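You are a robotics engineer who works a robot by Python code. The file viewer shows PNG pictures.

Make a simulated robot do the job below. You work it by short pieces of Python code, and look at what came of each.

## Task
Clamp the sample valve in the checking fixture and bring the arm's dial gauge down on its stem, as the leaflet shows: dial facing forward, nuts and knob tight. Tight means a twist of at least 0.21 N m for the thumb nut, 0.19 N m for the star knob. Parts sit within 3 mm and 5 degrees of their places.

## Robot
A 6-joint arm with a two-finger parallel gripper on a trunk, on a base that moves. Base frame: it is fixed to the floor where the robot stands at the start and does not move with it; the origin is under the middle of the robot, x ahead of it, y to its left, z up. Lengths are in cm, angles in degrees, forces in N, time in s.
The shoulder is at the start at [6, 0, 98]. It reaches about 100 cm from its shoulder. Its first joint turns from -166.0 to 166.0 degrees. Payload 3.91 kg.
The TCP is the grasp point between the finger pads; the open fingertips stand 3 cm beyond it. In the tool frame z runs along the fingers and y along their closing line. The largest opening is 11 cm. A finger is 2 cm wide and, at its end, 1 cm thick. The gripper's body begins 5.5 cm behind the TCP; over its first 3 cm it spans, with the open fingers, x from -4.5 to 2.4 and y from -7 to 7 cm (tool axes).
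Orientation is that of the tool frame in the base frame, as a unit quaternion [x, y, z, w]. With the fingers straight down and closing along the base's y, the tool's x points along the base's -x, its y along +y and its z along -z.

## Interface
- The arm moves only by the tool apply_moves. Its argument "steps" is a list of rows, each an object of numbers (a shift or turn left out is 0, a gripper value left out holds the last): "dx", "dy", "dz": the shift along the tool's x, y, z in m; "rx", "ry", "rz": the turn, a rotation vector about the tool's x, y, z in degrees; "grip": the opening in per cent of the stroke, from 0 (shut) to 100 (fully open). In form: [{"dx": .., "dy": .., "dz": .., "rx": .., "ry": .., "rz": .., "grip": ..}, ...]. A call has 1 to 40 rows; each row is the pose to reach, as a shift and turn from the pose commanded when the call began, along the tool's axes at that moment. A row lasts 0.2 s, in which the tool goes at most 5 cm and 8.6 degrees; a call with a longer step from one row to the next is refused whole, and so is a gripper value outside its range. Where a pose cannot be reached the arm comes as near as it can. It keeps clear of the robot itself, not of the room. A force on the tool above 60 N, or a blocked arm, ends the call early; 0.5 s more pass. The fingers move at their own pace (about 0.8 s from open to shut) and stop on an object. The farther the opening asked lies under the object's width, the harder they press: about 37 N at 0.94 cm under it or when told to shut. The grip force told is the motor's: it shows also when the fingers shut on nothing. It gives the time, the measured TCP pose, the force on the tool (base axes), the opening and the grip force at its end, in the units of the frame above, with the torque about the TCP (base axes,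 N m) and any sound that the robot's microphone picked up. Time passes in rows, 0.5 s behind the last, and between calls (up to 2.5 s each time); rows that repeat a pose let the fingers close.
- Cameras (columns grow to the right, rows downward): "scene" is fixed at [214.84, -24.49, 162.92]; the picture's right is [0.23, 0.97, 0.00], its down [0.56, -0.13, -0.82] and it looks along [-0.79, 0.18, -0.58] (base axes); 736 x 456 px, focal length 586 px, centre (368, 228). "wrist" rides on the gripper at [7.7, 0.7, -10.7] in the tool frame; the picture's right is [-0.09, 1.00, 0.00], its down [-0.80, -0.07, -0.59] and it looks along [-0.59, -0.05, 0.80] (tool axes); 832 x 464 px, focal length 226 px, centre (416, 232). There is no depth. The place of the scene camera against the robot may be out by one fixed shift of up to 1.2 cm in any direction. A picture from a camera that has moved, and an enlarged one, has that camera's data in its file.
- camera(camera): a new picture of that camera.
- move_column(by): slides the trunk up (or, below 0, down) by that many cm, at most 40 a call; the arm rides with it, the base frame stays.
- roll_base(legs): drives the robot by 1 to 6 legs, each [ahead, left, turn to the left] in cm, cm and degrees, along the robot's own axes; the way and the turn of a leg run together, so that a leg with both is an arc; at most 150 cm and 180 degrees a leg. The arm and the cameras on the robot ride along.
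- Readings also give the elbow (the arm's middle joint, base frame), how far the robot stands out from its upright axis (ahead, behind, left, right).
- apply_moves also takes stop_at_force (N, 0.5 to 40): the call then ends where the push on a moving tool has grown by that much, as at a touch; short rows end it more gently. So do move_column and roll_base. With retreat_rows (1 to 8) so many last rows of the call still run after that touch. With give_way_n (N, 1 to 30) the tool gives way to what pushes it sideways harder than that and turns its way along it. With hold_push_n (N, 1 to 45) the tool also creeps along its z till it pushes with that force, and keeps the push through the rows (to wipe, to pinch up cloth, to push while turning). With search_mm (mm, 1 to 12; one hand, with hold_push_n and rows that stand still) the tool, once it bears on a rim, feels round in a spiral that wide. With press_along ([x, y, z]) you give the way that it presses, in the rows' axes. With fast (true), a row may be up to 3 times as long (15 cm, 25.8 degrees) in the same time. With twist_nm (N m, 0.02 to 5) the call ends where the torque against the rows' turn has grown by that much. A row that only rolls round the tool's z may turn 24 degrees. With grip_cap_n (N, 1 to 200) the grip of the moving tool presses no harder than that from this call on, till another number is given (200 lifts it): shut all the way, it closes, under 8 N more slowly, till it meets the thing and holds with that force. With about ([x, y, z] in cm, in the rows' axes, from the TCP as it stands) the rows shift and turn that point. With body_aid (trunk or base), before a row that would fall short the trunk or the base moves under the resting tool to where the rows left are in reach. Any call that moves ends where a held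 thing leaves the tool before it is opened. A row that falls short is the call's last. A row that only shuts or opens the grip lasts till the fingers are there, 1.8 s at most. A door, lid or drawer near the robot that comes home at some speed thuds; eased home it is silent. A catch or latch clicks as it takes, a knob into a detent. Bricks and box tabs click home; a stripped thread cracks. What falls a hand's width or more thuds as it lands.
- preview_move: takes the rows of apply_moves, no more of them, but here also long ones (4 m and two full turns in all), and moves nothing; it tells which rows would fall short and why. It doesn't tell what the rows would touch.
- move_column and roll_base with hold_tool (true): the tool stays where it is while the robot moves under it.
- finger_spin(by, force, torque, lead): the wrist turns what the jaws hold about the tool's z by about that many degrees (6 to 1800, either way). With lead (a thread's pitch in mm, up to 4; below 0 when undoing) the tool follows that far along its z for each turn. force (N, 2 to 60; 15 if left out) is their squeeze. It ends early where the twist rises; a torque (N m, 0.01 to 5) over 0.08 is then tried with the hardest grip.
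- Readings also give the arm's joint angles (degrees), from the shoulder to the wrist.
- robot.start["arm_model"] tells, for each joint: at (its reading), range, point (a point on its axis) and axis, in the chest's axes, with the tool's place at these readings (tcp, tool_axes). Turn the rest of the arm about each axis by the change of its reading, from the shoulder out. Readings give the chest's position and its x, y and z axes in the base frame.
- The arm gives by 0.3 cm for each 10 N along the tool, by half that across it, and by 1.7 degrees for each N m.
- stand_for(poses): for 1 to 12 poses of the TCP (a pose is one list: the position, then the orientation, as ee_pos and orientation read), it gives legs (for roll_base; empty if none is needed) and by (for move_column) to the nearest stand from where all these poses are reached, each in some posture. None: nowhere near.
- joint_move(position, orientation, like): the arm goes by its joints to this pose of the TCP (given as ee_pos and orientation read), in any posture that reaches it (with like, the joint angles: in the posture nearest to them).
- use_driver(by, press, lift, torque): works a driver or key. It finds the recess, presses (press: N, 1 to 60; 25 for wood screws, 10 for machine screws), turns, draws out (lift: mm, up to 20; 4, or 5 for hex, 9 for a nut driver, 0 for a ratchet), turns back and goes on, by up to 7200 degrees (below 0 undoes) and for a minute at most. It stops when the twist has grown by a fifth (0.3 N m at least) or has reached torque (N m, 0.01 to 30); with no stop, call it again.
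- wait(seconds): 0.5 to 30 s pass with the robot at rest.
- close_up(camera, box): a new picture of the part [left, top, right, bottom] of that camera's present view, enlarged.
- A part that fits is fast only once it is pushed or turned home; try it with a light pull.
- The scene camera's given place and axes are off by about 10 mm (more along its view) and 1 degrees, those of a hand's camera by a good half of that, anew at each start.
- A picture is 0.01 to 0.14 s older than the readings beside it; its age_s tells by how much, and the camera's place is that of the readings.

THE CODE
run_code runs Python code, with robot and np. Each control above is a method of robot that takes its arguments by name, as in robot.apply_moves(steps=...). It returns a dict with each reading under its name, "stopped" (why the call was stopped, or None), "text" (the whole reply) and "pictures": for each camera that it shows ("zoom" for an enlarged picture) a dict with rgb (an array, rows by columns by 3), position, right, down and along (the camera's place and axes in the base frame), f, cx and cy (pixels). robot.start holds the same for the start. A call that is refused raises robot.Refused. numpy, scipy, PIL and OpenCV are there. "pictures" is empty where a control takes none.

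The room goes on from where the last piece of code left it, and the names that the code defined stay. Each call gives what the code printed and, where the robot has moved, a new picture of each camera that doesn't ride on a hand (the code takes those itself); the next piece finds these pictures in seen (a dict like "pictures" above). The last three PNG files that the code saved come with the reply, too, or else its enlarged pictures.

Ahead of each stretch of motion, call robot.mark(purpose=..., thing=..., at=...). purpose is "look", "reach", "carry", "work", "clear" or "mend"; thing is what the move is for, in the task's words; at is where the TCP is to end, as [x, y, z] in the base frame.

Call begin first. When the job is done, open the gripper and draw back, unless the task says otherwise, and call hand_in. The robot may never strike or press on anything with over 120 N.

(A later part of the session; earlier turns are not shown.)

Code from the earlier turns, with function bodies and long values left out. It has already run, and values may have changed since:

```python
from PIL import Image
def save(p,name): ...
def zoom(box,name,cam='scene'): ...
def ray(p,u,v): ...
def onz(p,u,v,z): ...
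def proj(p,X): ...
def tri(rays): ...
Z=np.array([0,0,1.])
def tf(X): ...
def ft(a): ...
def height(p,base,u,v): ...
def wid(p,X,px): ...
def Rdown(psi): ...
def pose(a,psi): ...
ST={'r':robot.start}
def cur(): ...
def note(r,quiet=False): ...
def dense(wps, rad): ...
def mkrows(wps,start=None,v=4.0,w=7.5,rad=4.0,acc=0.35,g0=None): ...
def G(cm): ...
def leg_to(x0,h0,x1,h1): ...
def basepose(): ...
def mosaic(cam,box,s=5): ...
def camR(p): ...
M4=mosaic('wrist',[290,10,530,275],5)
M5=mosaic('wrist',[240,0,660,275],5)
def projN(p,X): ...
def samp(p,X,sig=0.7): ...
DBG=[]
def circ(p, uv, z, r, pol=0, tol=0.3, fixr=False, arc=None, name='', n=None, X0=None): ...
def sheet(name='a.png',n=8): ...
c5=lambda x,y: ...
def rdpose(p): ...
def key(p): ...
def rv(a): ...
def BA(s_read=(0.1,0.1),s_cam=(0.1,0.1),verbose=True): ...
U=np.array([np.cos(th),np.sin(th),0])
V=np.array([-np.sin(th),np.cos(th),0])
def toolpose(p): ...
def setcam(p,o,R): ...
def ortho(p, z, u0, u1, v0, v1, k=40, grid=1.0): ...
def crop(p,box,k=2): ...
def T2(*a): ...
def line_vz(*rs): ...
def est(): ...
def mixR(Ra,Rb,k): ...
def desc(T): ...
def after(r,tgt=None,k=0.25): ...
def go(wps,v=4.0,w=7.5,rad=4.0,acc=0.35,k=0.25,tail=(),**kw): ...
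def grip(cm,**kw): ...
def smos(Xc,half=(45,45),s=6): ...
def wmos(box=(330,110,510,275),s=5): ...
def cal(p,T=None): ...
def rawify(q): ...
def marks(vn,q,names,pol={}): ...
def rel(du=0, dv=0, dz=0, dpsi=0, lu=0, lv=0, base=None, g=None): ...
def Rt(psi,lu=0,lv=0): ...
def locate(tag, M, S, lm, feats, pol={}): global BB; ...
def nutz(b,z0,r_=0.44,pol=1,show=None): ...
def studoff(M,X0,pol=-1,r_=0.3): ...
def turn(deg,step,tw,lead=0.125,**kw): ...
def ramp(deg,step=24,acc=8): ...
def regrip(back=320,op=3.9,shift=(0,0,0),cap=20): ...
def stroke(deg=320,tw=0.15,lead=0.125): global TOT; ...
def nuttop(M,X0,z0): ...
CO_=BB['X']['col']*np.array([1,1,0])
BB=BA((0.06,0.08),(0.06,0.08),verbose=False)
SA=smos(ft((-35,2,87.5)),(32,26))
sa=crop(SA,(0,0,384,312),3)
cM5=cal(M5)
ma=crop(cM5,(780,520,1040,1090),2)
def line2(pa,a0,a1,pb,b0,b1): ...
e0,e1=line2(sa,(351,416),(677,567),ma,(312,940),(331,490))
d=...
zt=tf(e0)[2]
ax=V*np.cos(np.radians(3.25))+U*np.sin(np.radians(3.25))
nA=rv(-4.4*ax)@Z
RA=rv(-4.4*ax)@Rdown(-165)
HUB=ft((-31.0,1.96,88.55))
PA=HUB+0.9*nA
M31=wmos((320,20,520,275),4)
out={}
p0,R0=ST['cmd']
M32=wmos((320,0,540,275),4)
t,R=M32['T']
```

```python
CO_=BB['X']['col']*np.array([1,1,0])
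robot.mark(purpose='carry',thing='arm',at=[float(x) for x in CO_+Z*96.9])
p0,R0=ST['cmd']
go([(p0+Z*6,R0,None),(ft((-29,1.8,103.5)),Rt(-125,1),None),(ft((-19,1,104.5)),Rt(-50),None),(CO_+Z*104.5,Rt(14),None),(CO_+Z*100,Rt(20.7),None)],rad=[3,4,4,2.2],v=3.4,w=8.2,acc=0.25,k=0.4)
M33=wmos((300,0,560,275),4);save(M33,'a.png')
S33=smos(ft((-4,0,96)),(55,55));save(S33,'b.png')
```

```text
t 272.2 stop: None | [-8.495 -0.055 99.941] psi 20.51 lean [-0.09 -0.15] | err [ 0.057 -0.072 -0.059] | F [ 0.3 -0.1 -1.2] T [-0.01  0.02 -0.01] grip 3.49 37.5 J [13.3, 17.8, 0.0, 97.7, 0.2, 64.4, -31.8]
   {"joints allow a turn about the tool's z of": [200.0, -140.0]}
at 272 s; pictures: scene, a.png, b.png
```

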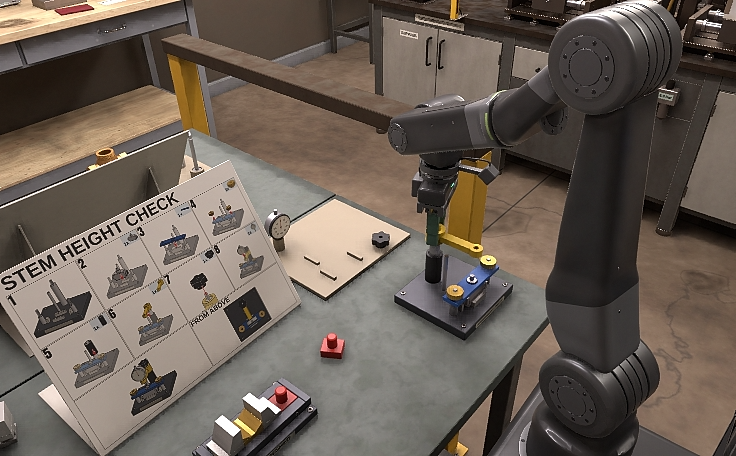

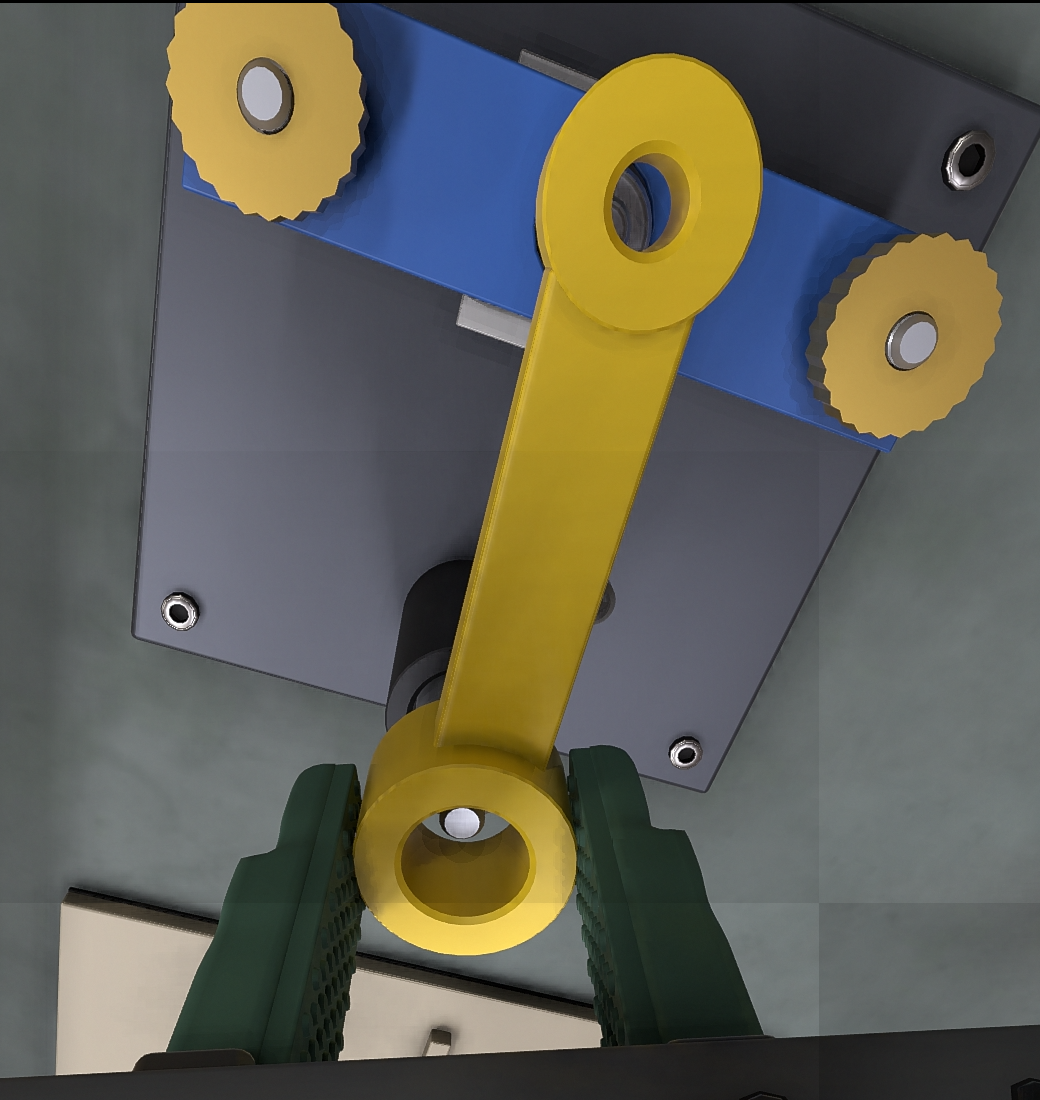

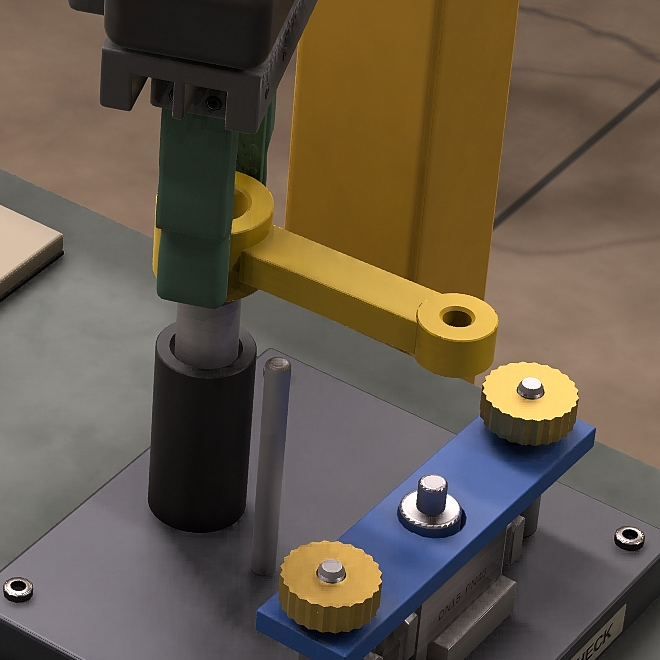

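```python
locate('33',M33,S33,['studL','studR','sBL','sBR','col'],{'eye':(ft((0,0.3,98.27)),1.18,0,0)})
M33=cal(M33);S33=cal(S33);t,R=M33['T'];ze=BB['X']['eye33'][2]
c=t+R@np.array([0,0,1.07]);c[2]=ze+0.6
for tl in(0.12,0.05): q,c,rr=circ(M33,proj(M33,c),ze+0.6,1.78,0,tol=tl,name='hub')
print('hub',tf(c),rr,'col',tf(BB['X']['col']),'pin',tf(BB['X']['pin']))
d=tf(BB['X']['eye33'])-tf(c);print('yaw',np.degrees(np.arctan2(d[1],d[0])),np.hypot(*d[:2]))
sheet('a.png',2)
```

```text
studL off [ 0.005 -0.019] r 0.297
studR off [ 0.011 -0.003] r 0.298
sBL off [0.016 0.009] r 0.246
sBR off [0.014 0.012] r 0.247
col off [ 0.012 -0.023] r 0.299
cost 62.582265615879166 he [ 0.037 -0.075 -0.461  0.218  0.031 -0.807] +- [0.021 0.013 0.102 0.036 0.043 0.046] 
 scene [ 0.225  0.786 -1.449 -0.956  0.369 -0.381] fg [-0.043  0.065  0.006] fs [ 0. -0.]
tool [-8.498 -0.041 99.941] psi 20.53 lean [-0.12 -0.2 ] cmd [-8.529 -0.011 99.976] psi 20.62 lean [-0.04 -0.06]
eye [-0.049  0.346 98.371]
[('M33', 'studL', array([-0.1, -0.1])), ('M33', 'studR', array([0.2, 0.1])), ('M33', 'sBL', array([0.1, 0.2])), ('M33', 'sBR', array([0.3, 0.1])), ('M33', 'col', array([-0.3,  0.2])), ('M33', 'eye33', array([-0.1, -0.2])), ('S33', 'eye33', array([-1. , -0.1]))]
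hub [-8.478 -0.023 98.971] 1.7623048113246094 col [-8.547  0.012 97.485] pin [-5.025 -1.282 95.176]
yaw 2.506250621697954 8.437201732088878
at 272 s; pictures: c.png, a.png
```

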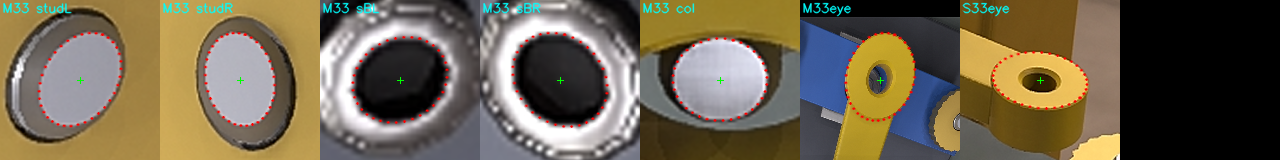

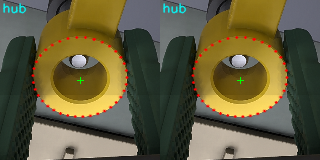

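```python
r=go([rel(-0.01,0.04,-0.25,0,0.05,0.1),rel(-0.01,0.04,-3.35,0,0.05,0.1)],v=0.42,rad=0.1,stop_at_force=9)
M34=wmos((290,0,580,275),4);save(M34,'a.png')
S34=smos(ft((-4,0,95)),(55,55));save(S34,'b.png')
```

```text
t 274.4 stop: None | [-8.485  0.023 96.871] psi 20.49 lean [-0.19 -0.06] | err [ 0.054 -0.006  0.245] | F [0.3 0.9 6.9] T [ 0.14  0.   -0.03] grip 3.49 36.5 J [13.3, 20.5, 0.0, 100.1, 0.0, 59.2, -31.6]
   {"joints allow a turn about the tool's z of": [200.0, -140.0]}
at 274 s; pictures: scene, a.png, b.png
```

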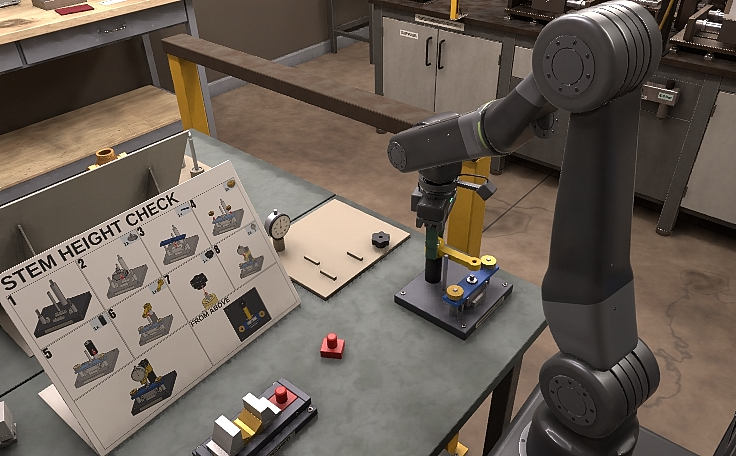

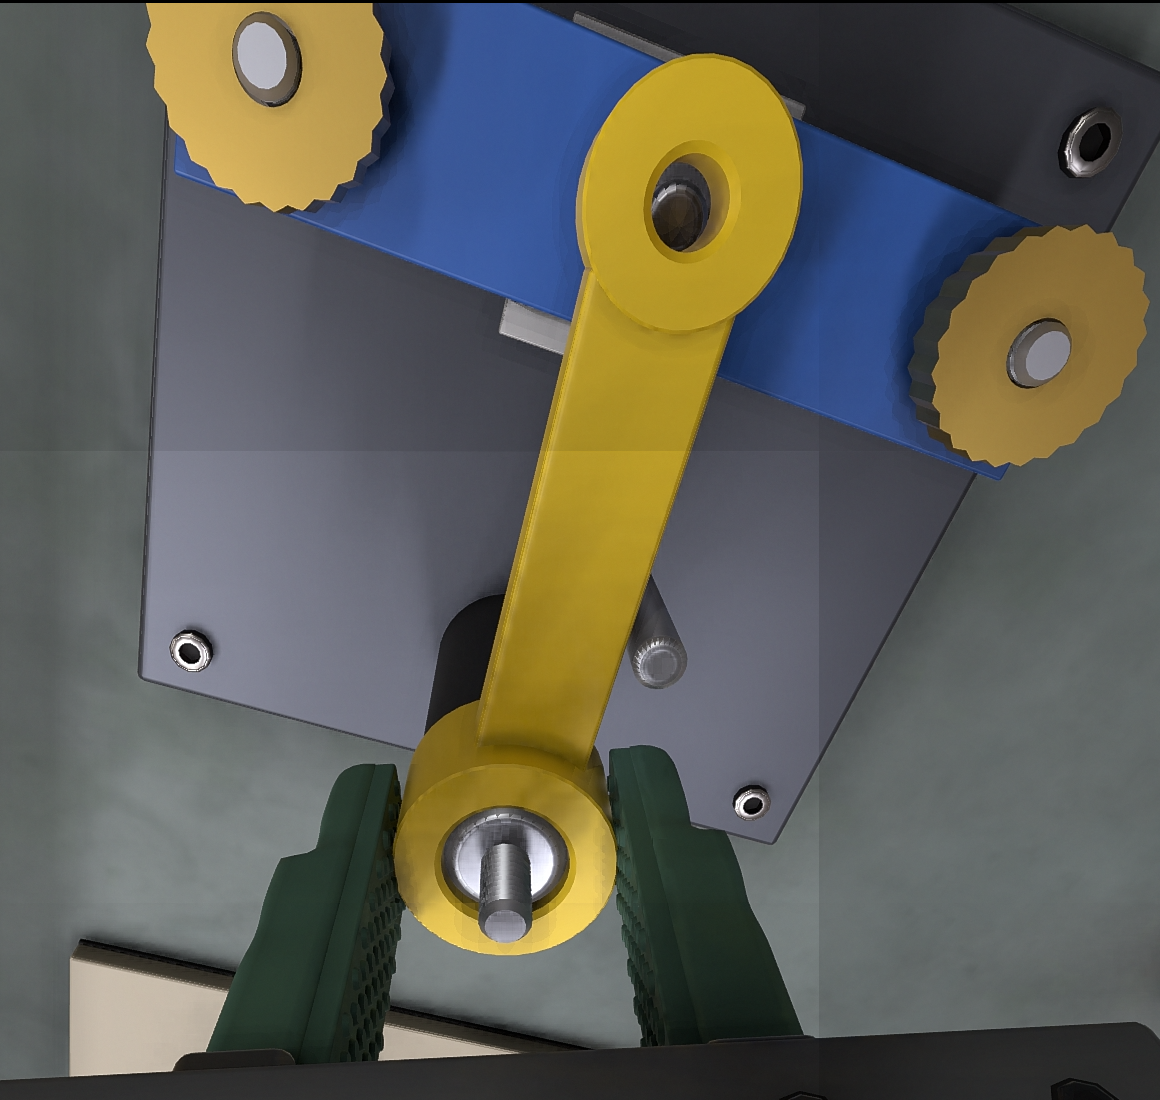

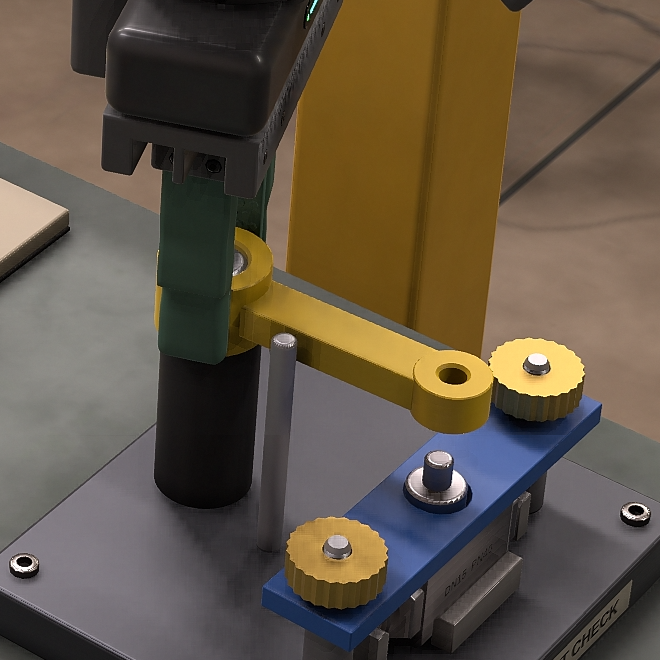

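```python
def eyepos(M,z=95.2,X0=None):
    c=ft((0,0.2,z)) if X0 is None else X0
    for tl in(0.25,0.1,0.05): q,c,rr=circ(M,proj(M,c),z,1.18,0,tol=tl,name='eye')
    DBG.pop(-2);DBG.pop(-2)
    offs=[]
    for n in('studL','studR'):
        X0=BB['X'][n];q=proj(M,X0)
        if not(10<q[0]<M['rgb'].shape[1]-10 and 10<q[1]<M['rgb'].shape[0]-10): continue
        for tl in(0.6,0.3): q,c2,r2=circ(M,q,X0[2],0.3,-1,tol=tl,name=n)
        DBG.pop(-2);offs.append(c2-X0)
    c=c-np.mean(offs,0);print('eye',tf(c),'r %.3f'%rr,'offs',[o[:2] for o in offs]);return c
c=eyepos(M34)
yaw=np.degrees(np.arctan2(tf(c)[1]-0.01,8.5));print(yaw)
ST['cmd']=(ST['cmd'][0],ST['cmd'][1])
r=go([rel(0,0,0.12,-yaw)],w=1.0,k=0)
M35=wmos((290,0,580,275),4);save(M35,'a.png');c=eyepos(M35);sheet('b.png',6)
```

```text
eye [-0.091  0.365 95.2  ] r 1.221 offs [array([0.018, 0.075]), array([0.034, 0.038])]
2.388997435060637
t 275.8 stop: None | [-8.511  0.047 96.796] psi 18.26 lean [-0.15  0.18] | err [ 0.015  0.02  -0.011] | F [ 2.6 -0.7  3.9] T [-0.04 -0.06 -0.01] grip 3.49 37.2 J [13.2, 20.4, 0.0, 100.1, -0.2, 59.2, -29.2]
   {"joints allow a turn about the tool's z of": [200.0, -140.0]}
eye [-0.094  0.071 95.2  ] r 1.213 offs [array([-0.021,  0.083]), array([0.038, 0.023])]
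at 276 s; pictures: scene, a.png, b.png
```

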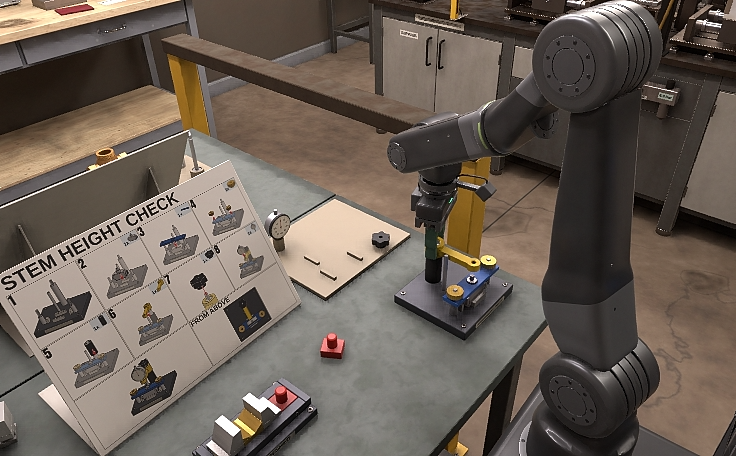

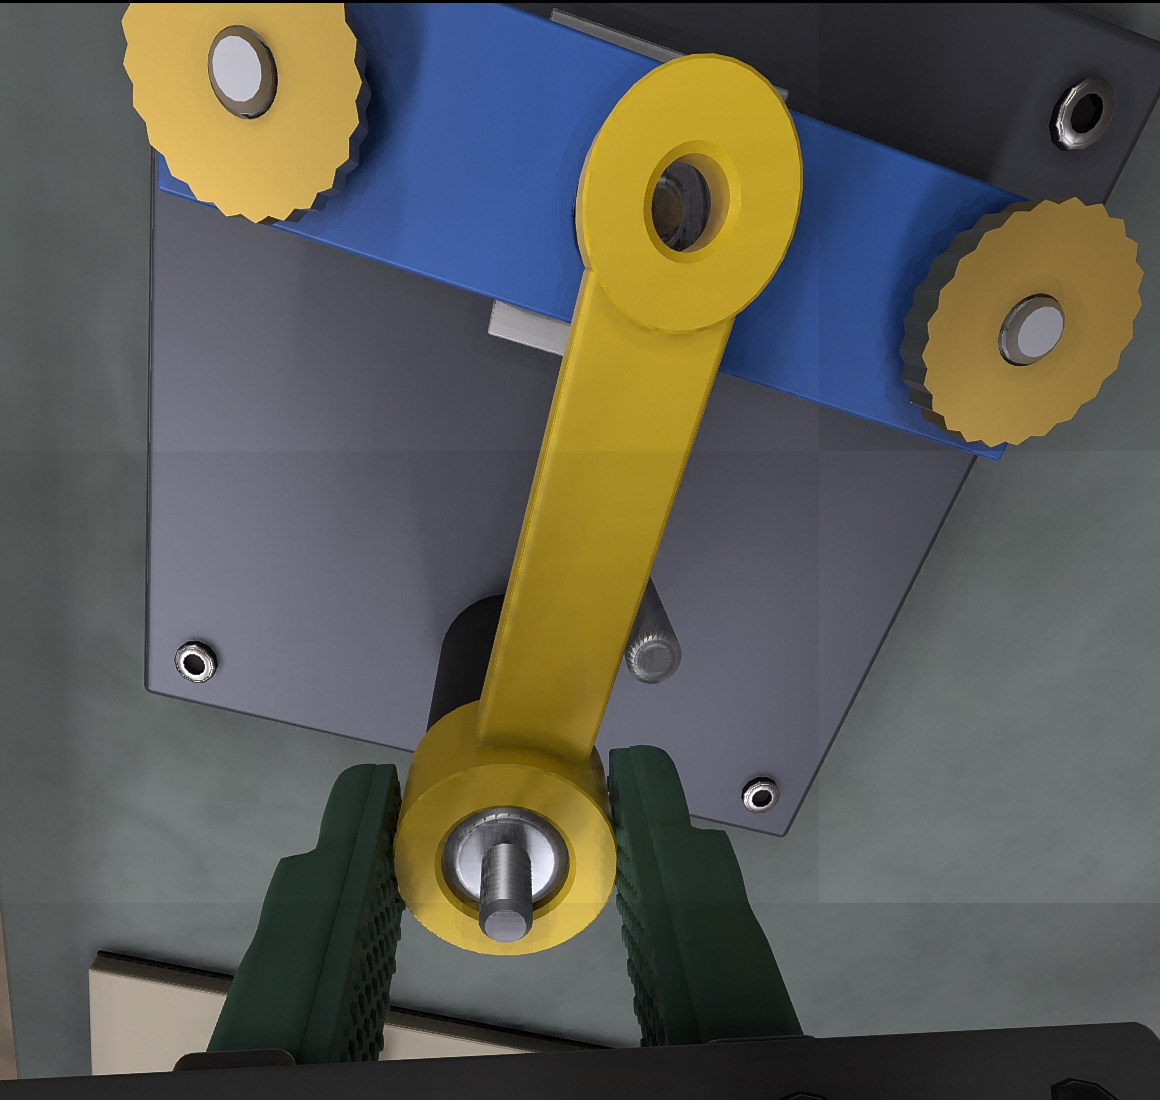

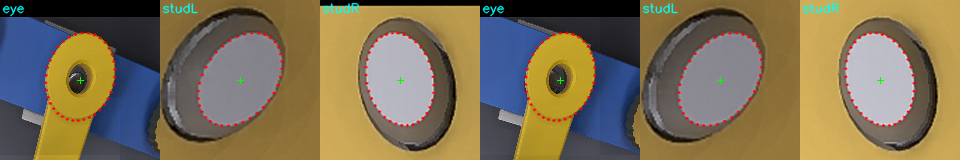

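```python
def lobes(M,c,z):
    an=np.radians(np.arange(0,360,2.));D=np.cos(an)[:,None]*U+np.sin(an)[:,None]*V;rs=np.linspace(1.3,2.4,111)
    c=np.r_[c[:2],z];I=samp(M,c+D[:,None,:]*rs[None,:,None]);ref=np.median(I[:,:8].reshape(-1,3),0)
    off=np.linalg.norm(I-ref,axis=2)>22;r_=rs[np.argmax(off,1)]
    ph=np.degrees(np.angle(np.sum((r_-r_.mean())*np.exp(6j*an))))/6;print('lobes at',ph%60,'r',np.percentile(r_,[5,50,95]));return ph%60
KN=BB['X']['knob'].copy();print(tf(KN))
ph=lobes(cal(M5),KN,KN[2]);lobes(cal(M4),KN,KN[2])
robot.mark(purpose='clear',thing='arm',at=[float(x) for x in CO_+Z*103])
grip(4.9);ST['cmd']=est()
robot.mark(purpose='reach',thing='star knob',at=[float(x) for x in KN+Z*1.5])
p0,R0=ST['cmd'];psk=ph+60
go([(p0+Z*4,R0,None),(ft((-9,0.1,103)),Rt(22),None),(KN+Z*13,Rt(psk),None),(KN+Z*4.8,Rt(psk),None)],rad=[1,2,4],v=3.6,acc=0.25,k=0.6)
M36=wmos((320,60,520,275),5);save(M36,'a.png')
q,c=studoff(M36,KN,1,0.44);ph=lobes(M36,c,KN[2]);DBG.clear()
S36=smos(ft((-4,0,94)),(55,55));save(S36,'b.png')
Image.fromarray(ortho(M36,KN[2],-28,-20,-1,7,k=70)).save('c.png')
```

```text
[-24.265   3.006  88.039]
lobes at 4.418146481300563 r [1.629 1.895 2.08 ]
lobes at 4.5679884335866925 r [1.609 1.82  2.08 ]
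t 277.5 stop: None | [-8.516  0.095 96.729] psi 18.18 lean [-0.17  0.23] | err [ 0.01   0.068 -0.079] | F [ 0.1 -0.3  0.7] T [0.   0.02 0.01] grip 4.91 0.1 J [13.2, 20.5, 0.0, 100.1, -0.2, 59.1, -29.1]
   {'mean force': [0.78, 0.19, -0.29], "joints allow a turn about the tool's z of": [200.0, -140.0]}
t 280.5 stop: None | [-24.259   2.851  92.732] psi 64.37 lean [ 0.07 -0.27] | err [ 0.006 -0.155 -0.107] | F [-0.5 -1.1 -0.4] T [0.01 0.   0.03] grip 4.91 0.0 J [13.1, 41.2, 0.0, 74.7, 0.3, 64.0, -75.4]
   {"joints allow a turn about the tool's z of": [240.0, -90.0]}
hand true ~ [-24.369   2.835  92.732] stud minus hand [0.104 0.171] r 0.44
lobes at 4.14431252493449 r [1.61  1.87  2.152]
at 280 s; pictures: scene, a.png, b.png, c.png
```

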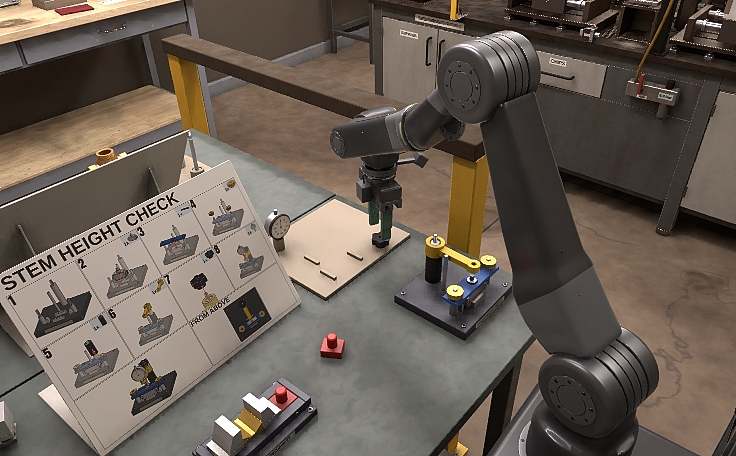

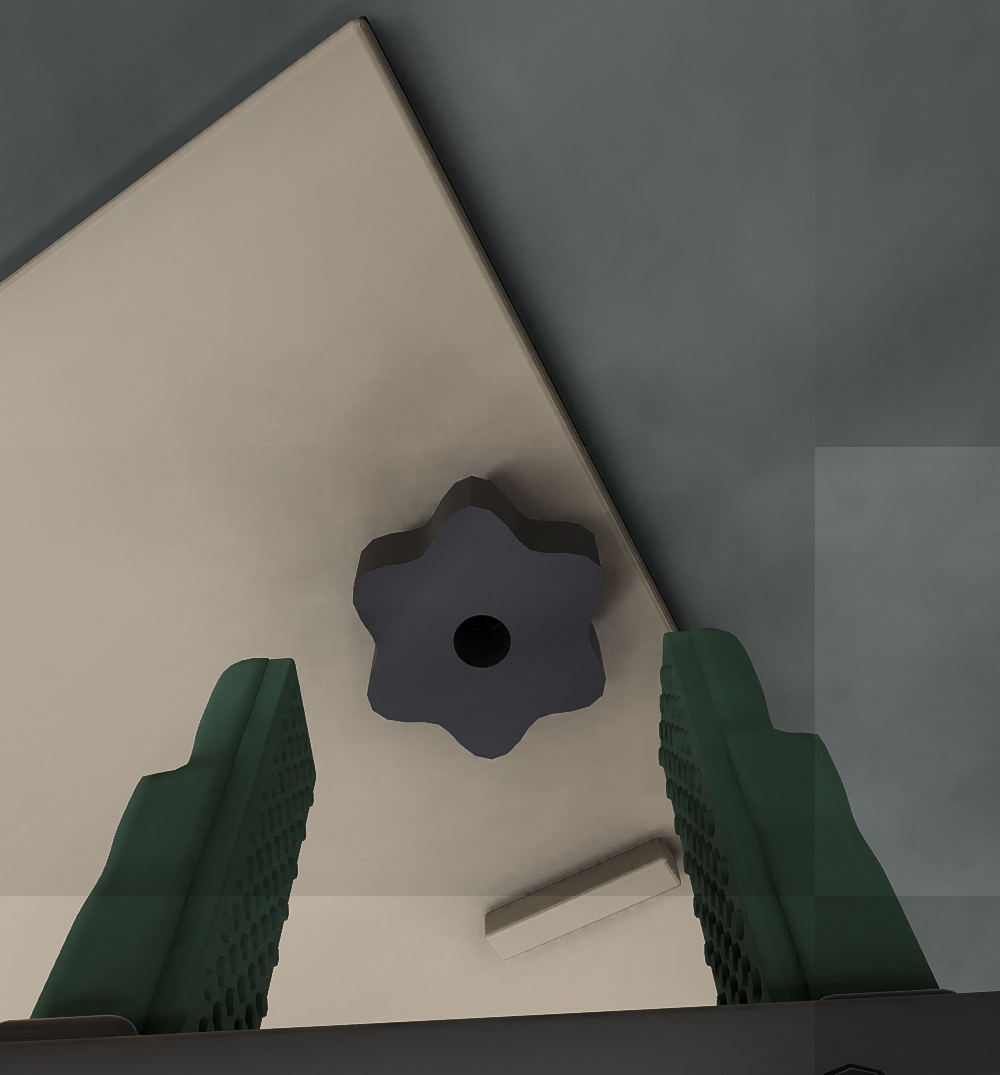

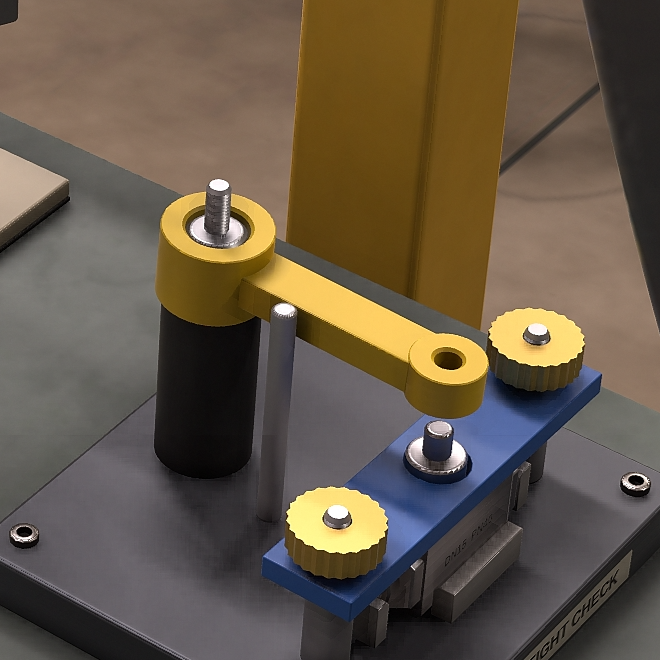

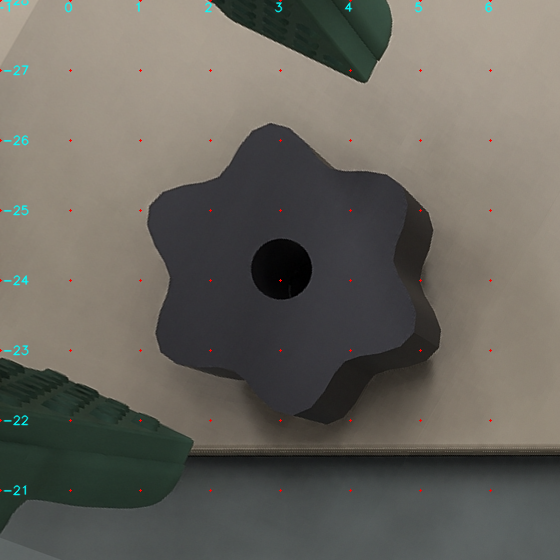

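```python
go([rel(0.09,0.11,-1.0,-0.1,-0.05,0.2),rel(0.09,0.11,-3.2,-0.1,-0.05,0.2)],rad=0.5,v=1.4,tail=[G(2.4)])
M37=wmos((330,120,510,275),5);save(M37,'a.png')
q,c,rr=circ(M37,proj(M37,KN),KN[2],0.44,1,name='n');t,R=M37['T'];print('knob in tool',R.T@(c-t),rr);DBG.clear()
```

```text
t 282.3 stop: None | [-24.302   2.99   89.642] psi 64.23 lean [0.35 0.06] | err [-0.13  -0.034  0.067] | F [0.6 0.3 1.6] T [ 0.   -0.05 -0.03] grip 3.88 36.8 J [13.1, 43.9, 0.0, 76.0, -0.2, 60.4, -75.1]
   {"joints allow a turn about the tool's z of": [240.0, -90.0]}
knob in tool [-0.021 -0.005  1.603] 0.4389063250758228
at 282 s; pictures: scene, a.png
```

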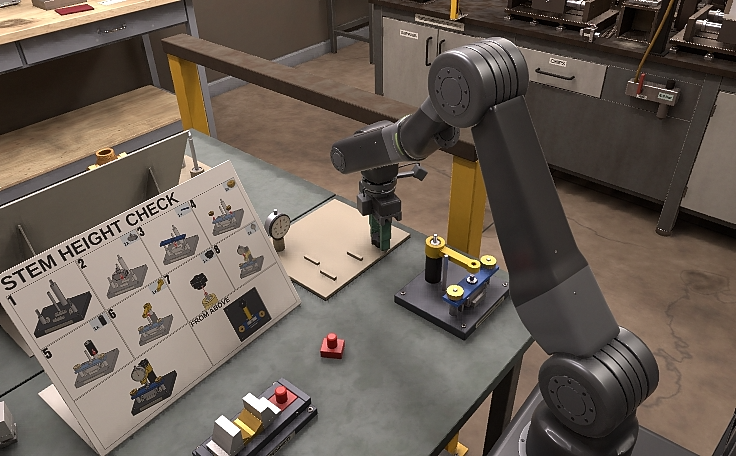

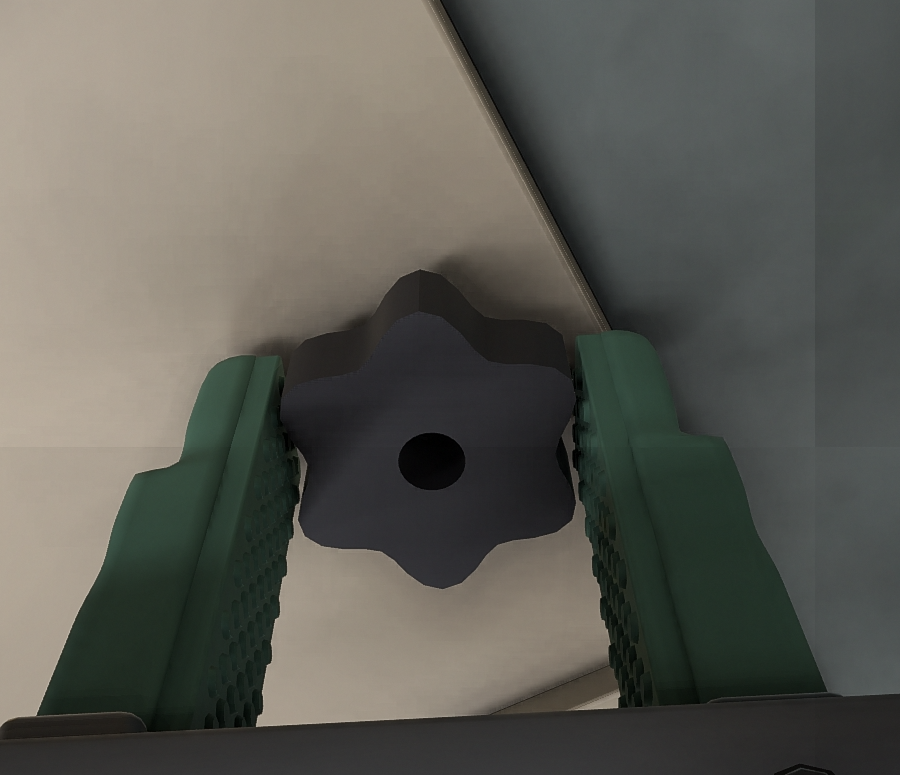

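```python
CO=BB['X']['col'].copy()
robot.mark(purpose='carry',thing='star knob',at=[float(x) for x in CO_+Z*100.2])
p0,R0=ST['cmd']
go([(p0+Z*5,R0,None),(ft((-23,2.8,105)),Rt(105),None),(CO_+Z*105.5,Rt(145),None),(CO+Z*4.4,Rt(150),None)],rad=[2,6,2.5],v=3.2,w=8,acc=0.22,k=0.4)
M38=wmos((250,40,600,275),4);Image.fromarray(M38['rgb']).save('a.png')
S38=smos(ft((-6,0,98)),(50,50));save(S38,'b.png')
```

```text
t 286.0 stop: None | [ -8.652  -0.065 101.944] psi 149.80 lean [ 0.17 -0.04] | err [-0.105 -0.077  0.059] | F [ 0.   0.9 -0.4] T [0.04 0.05 0.01] grip 3.88 37.0 J [13.2, 16.6, 0.0, 95.5, 0.0, 68.0, -160.8]
   {"joints allow a turn about the tool's z of": [330.0, -10.0]}
at 286 s; pictures: scene, a.png, b.png
```

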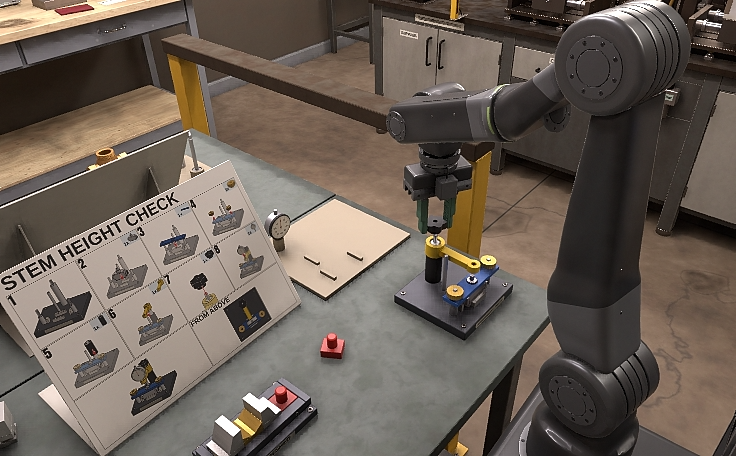

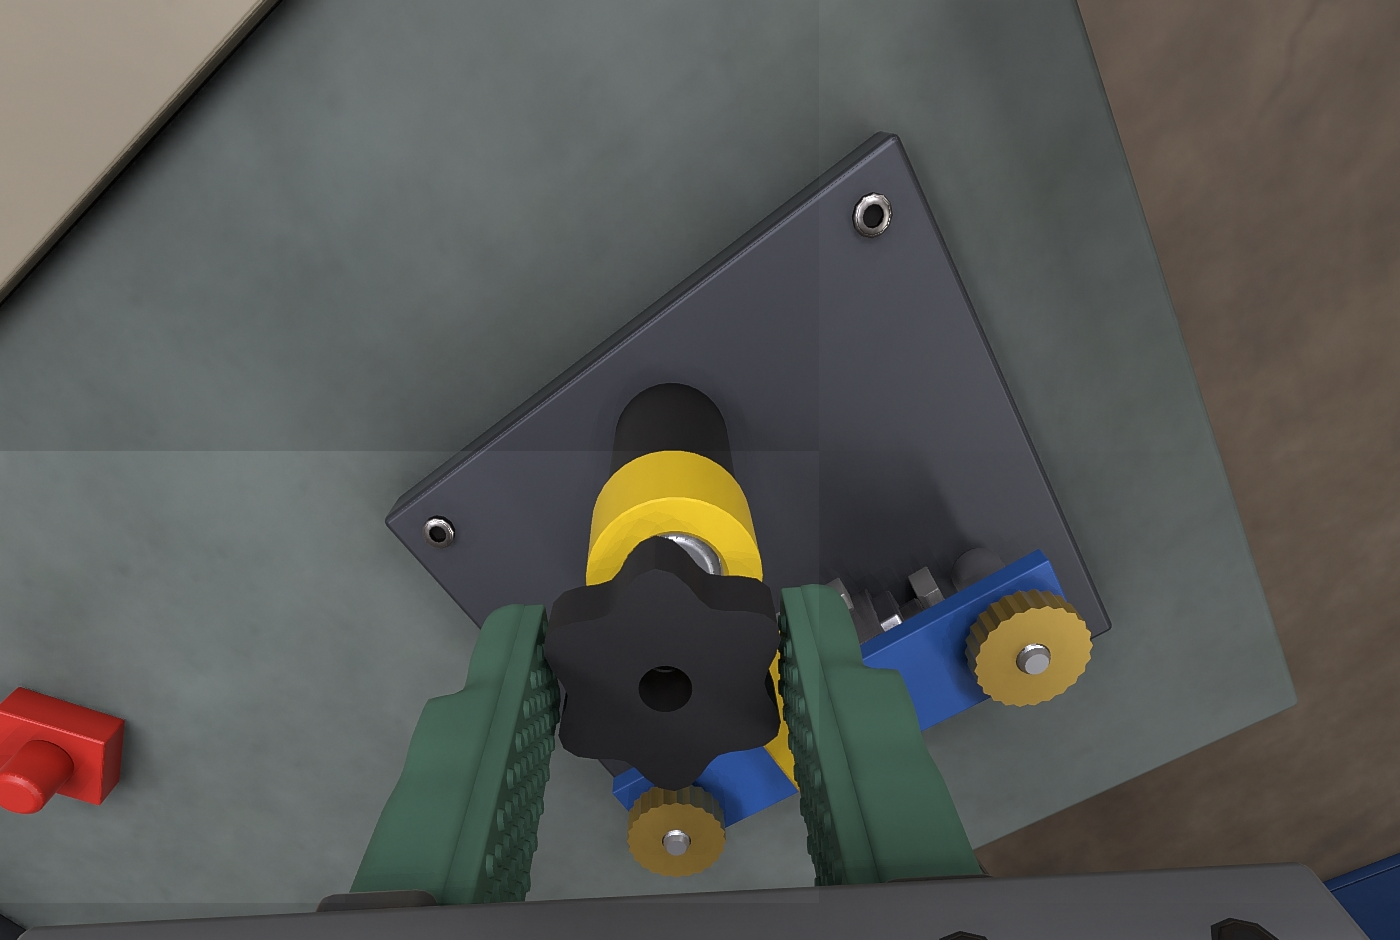

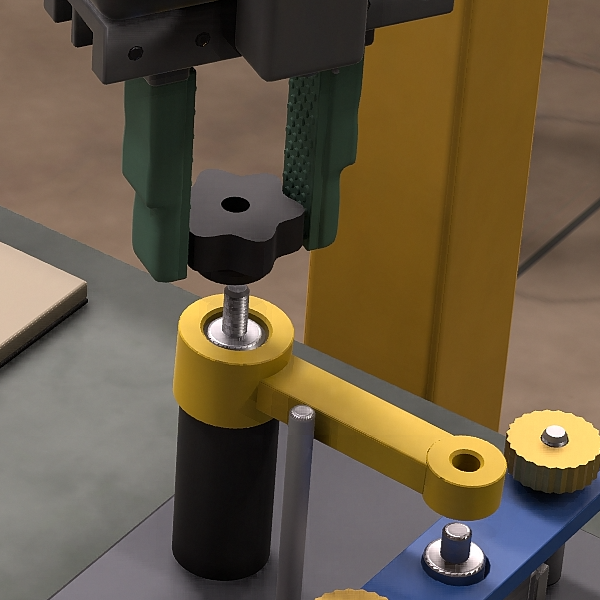

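```python
locate('38',M38,S38,['studL','studR','sBL','sBR'],{'knob':(ft((-8.63,-0.07,100.34)),0.44,1,1)})
print(tf(BB['X']['col']));t,R=cal(M38)['T'];print('in tool',R.T@(BB['X']['knob38']-t))
```

```text
studL off [ 0.053 -0.052] r 0.296
studR off [ 0.049 -0.056] r 0.297
sBL off [ 0.055 -0.055] r 0.251
sBR off [ 0.041 -0.05 ] r 0.253
cost 65.11417516582046 he [ 0.044 -0.077 -0.469  0.211  0.026 -0.816] +- [0.02  0.012 0.102 0.034 0.041 0.045] 
 scene [ 0.217  0.828 -1.439 -0.97   0.365 -0.37 ] fg [-0.042  0.068  0.008] fs [ 0. -0.]
tool [ -8.687  -0.028 101.938] psi 149.81 lean [ 0.17 -0.02] cmd [ -8.589  -0.019 101.909] psi 149.92 lean [ 0.07 -0.02]
knob [ -8.746   0.008 100.481]
[('M38', 'studL', array([ 0., -0.])), ('M38', 'studR', array([ 0.2, -0.1])), ('M38', 'sBL', array([-0.1, -0.1])), ('M38', 'sBR', array([0.1, 0.1])), ('M38', 'knob38', array([-0.1, -0. ])), ('S38', 'knob38', array([ 0.2, -0. ]))]
[-8.538  0.01  97.495]
in tool [ 0.073 -0.     1.457]
at 286 s; pictures: c.png
```

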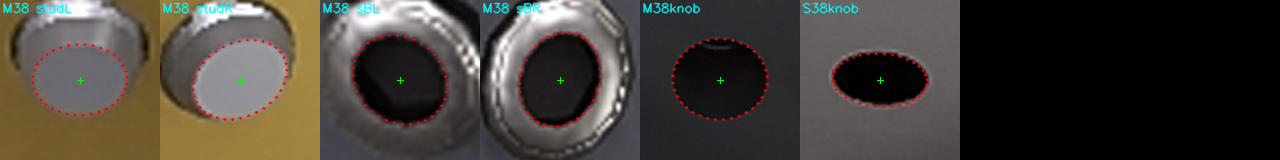

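```python
r=go([rel(0.15,0.01,-0.25,0,-0.1),rel(0.15,0.01,-2.4,0,-0.1)],v=0.3,rad=0.1,stop_at_force=5)
nutz((-8.54,0.01),est()[0][2]-1.52,show='a.png')
```

```text
t 288.4 stop: stopped in row 9: the force on the tool changed by as much as was asked; the commanded pose now lies on the row's line, as far along as the tool got | [ -8.424  -0.041 100.002] psi 149.78 lean [ 0.11 -0.05] | err [ 0.015 -0.032  0.494] | F [-0.8  0.8 -1.7] T [0.   0.04 0.  ] grip 3.88 37.0 J [13.2, 17.6, 0.0, 97.5, 0.0, 65.0, -160.8]
   {"joints allow a turn about the tool's z of": [330.0, -10.0], 'stopped in row 9': "the force on the tool changed by as much as was asked; the commanded pose now lies on the row's line, as far along as the tool got"}
top [-8.524  0.021 98.61 ] r 0.43
at 288 s; pictures: scene, a.png
```

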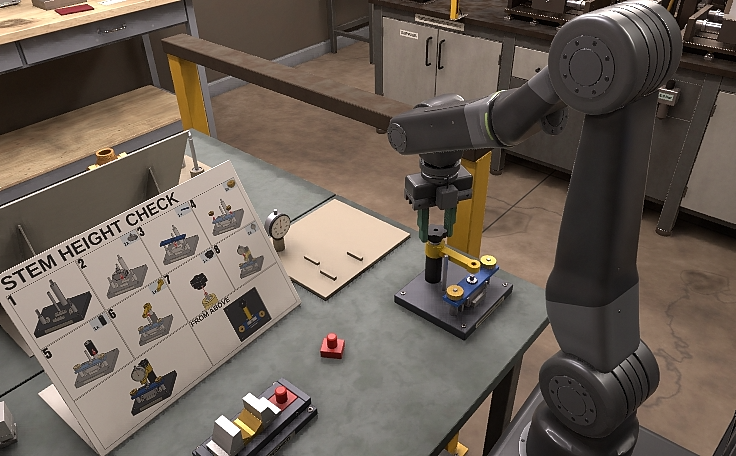

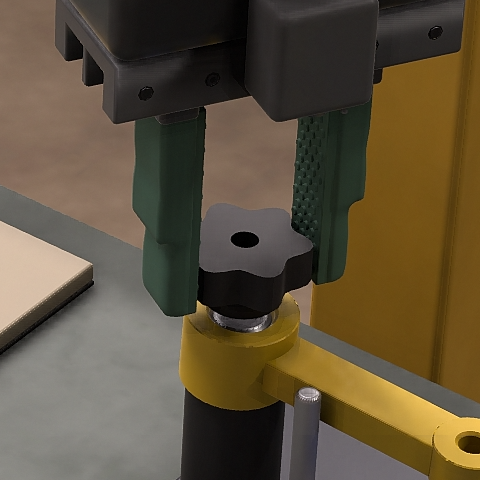

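```python
robot.mark(purpose='work',thing='star knob',at=[float(x) for x in CO_+Z*99.6])
TOT=0;j0=ST['r']['joint angles'][6]
r=after(robot.apply_moves(steps=[{'rz':float(a)} for a in ramp(322,23.5)],hold_push_n=4,twist_nm=0.15,about=[0.06,0,0]));TOT+=r['joint angles'][6]-j0;print(TOT)
def knobpos(z0,show=None):
    M=wmos((330,120,510,275),5);S=smos(ft((-8.54,0,z0)),(40,40));qs=[]
    for p in(M,S):
        q=proj(p,CO_+Z*z0)
        for tl in(0.5,0.25): q,c,rr=circ(p,q,z0,0.44,1,tol=tl,name='k')
        DBG.pop(-2);qs.append(tuple(q))
    t,R=M['T'];X_,e=tri([ray(M,*qs[0]),ray(S,*qs[1])])
    print('knob top by scene',tf(height(S,CO_,*qs[1])),'in tool',R.T@(X_-t),'by wrist at z0',R.T@(onz(M,*qs[0],z0)-t))
    if show: save(M,'a.png');save(S,'b.png');sheet('c.png',2)
    DBG.clear()
knobpos(98.5,True)
```

```text
t 292.4 stop: None | [-8.539  0.008 99.978] psi -171.93 lean [-0.07  0.09] | err None | F [0.1 0.7 3.9] T [-0.   -0.02  0.04] grip 3.88 37.3 J [13.3, 17.7, 0.0, 97.6, -0.1, 64.6, 160.9]
   {"joints allow a turn about the tool's z of": [10.0, -330.0]}
321.70000000000005
knob top by scene [-8.602 -0.015 98.49 ] in tool [ 0.062 -0.004  1.491] by wrist at z0 [0.063 0.001 1.478]
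at 292 s; pictures: scene, a.png, b.png, c.png
```

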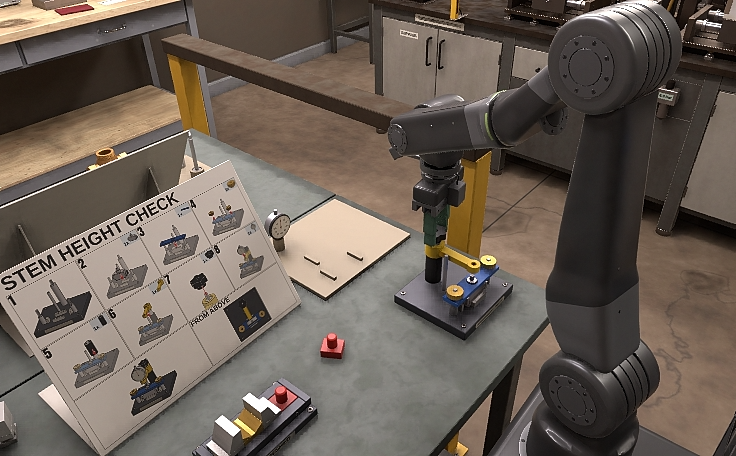

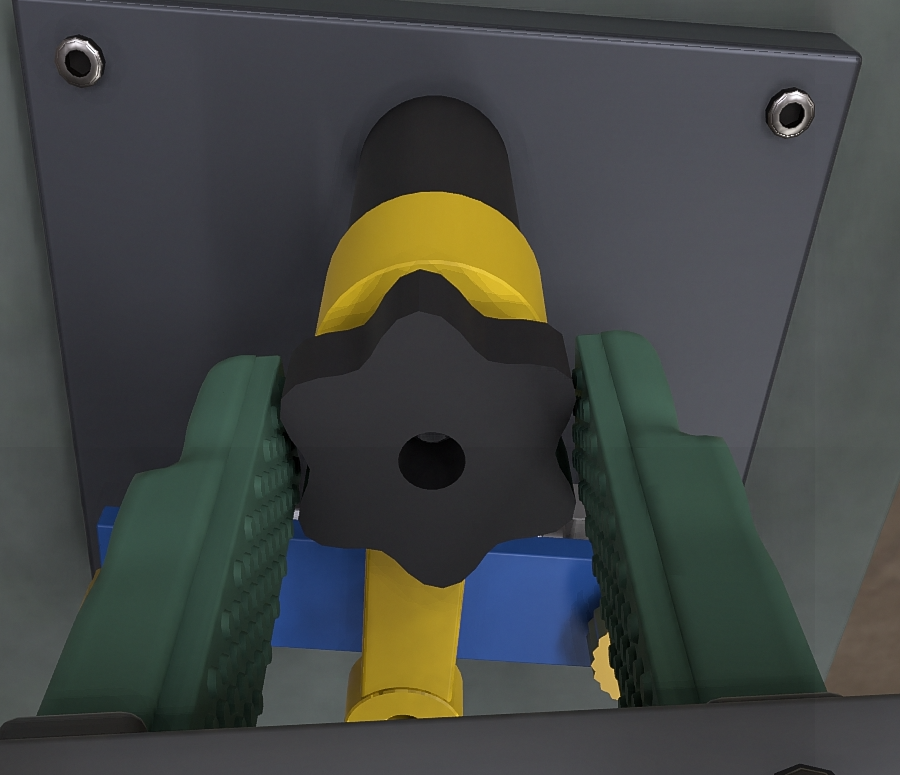

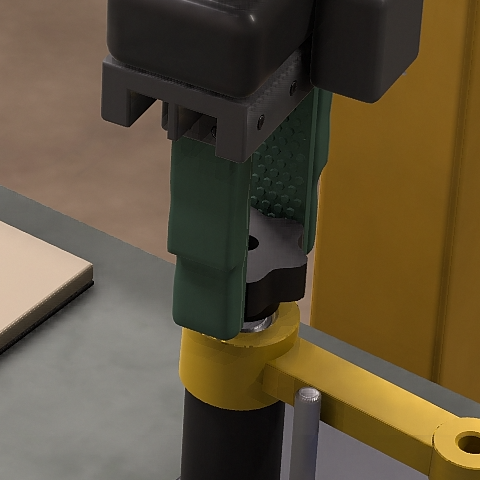

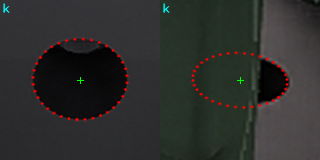

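```python
for i in range(3):
    regrip(back=300,op=4.9,shift=(-0.04,0,0.03) if i==0 else (0,0,0),cap=18)
    r=stroke(300)
    if r['stopped']: break
knobpos(98.18,True)
```

```text
t 297.6 stop: None | [-8.527  0.023 99.855] psi 128.21 lean [ 0.   -0.15] | err None | F [-0.1  1.4 -0.3] T [0.02 0.05 0.01] grip 3.89 16.6 J [13.3, 17.8, 0.0, 97.7, 0.1, 64.3, -139.4]
   {"joints allow a turn about the tool's z of": [310.0, -30.0]}
t 301.0 stop: None | [-8.503  0.045 99.687] psi -172.08 lean [0.01 0.16] | err None | F [0.8 0.6 0. ] T [ 0.02 -0.    0.03] grip 3.89 16.2 J [13.3, 17.9, 0.0, 97.9, -0.1, 64.1, 161.0]
   {"joints allow a turn about the tool's z of": [10.0, -330.0]}
total 622.1
t 305.9 stop: None | [-8.55   0.071 99.772] psi 128.25 lean [-0.18 -0.21] | err None | F [-0.8 -2.4  1.1] T [-0.03  0.03  0.  ] grip 3.9 16.2 J [13.5, 17.9, 0.0, 97.7, 0.3, 64.3, -139.7]
   {"joints allow a turn about the tool's z of": [310.0, -30.0]}
t 309.3 stop: None | [-8.521  0.036 99.712] psi -172.02 lean [ 0.02 -0.02] | err None | F [0.2 1.5 1.4] T [0.02 0.03 0.05] grip 3.93 16.1 J [13.3, 18.0, 0.0, 97.8, 0.0, 64.2, 161.0]
   {"joints allow a turn about the tool's z of": [10.0, -330.0]}
total 922.8
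t 314.2 stop: None | [-8.449  0.076 99.612] psi 128.23 lean [-0.24 -0.01] | err None | F [-0.5  0.6  1.4] T [-0.01  0.01  0.  ] grip 3.93 16.7 J [13.3, 18.0, 0.0, 97.9, 0.0, 63.8, -139.4]
   {"joints allow a turn about the tool's z of": [310.0, -30.0]}
t 317.6 stop: None | [-8.6    0.008 99.583] psi -171.98 lean [-0.11  0.03] | err None | F [-2.8  0.9 -0.2] T [0.03 0.02 0.03] grip 3.93 16.8 J [13.3, 18.0, 0.0, 98.0, 0.0, 63.8, 160.8]
   {"joints allow a turn about the tool's z of": [10.0, -330.0]}
total 1223.0
knob top by scene [-8.529  0.033 98.177] in tool [-0.071  0.004  1.406] by wrist at z0 [-0.06  -0.001  1.403]
at 318 s; pictures: scene, a.png, b.png, c.png
```

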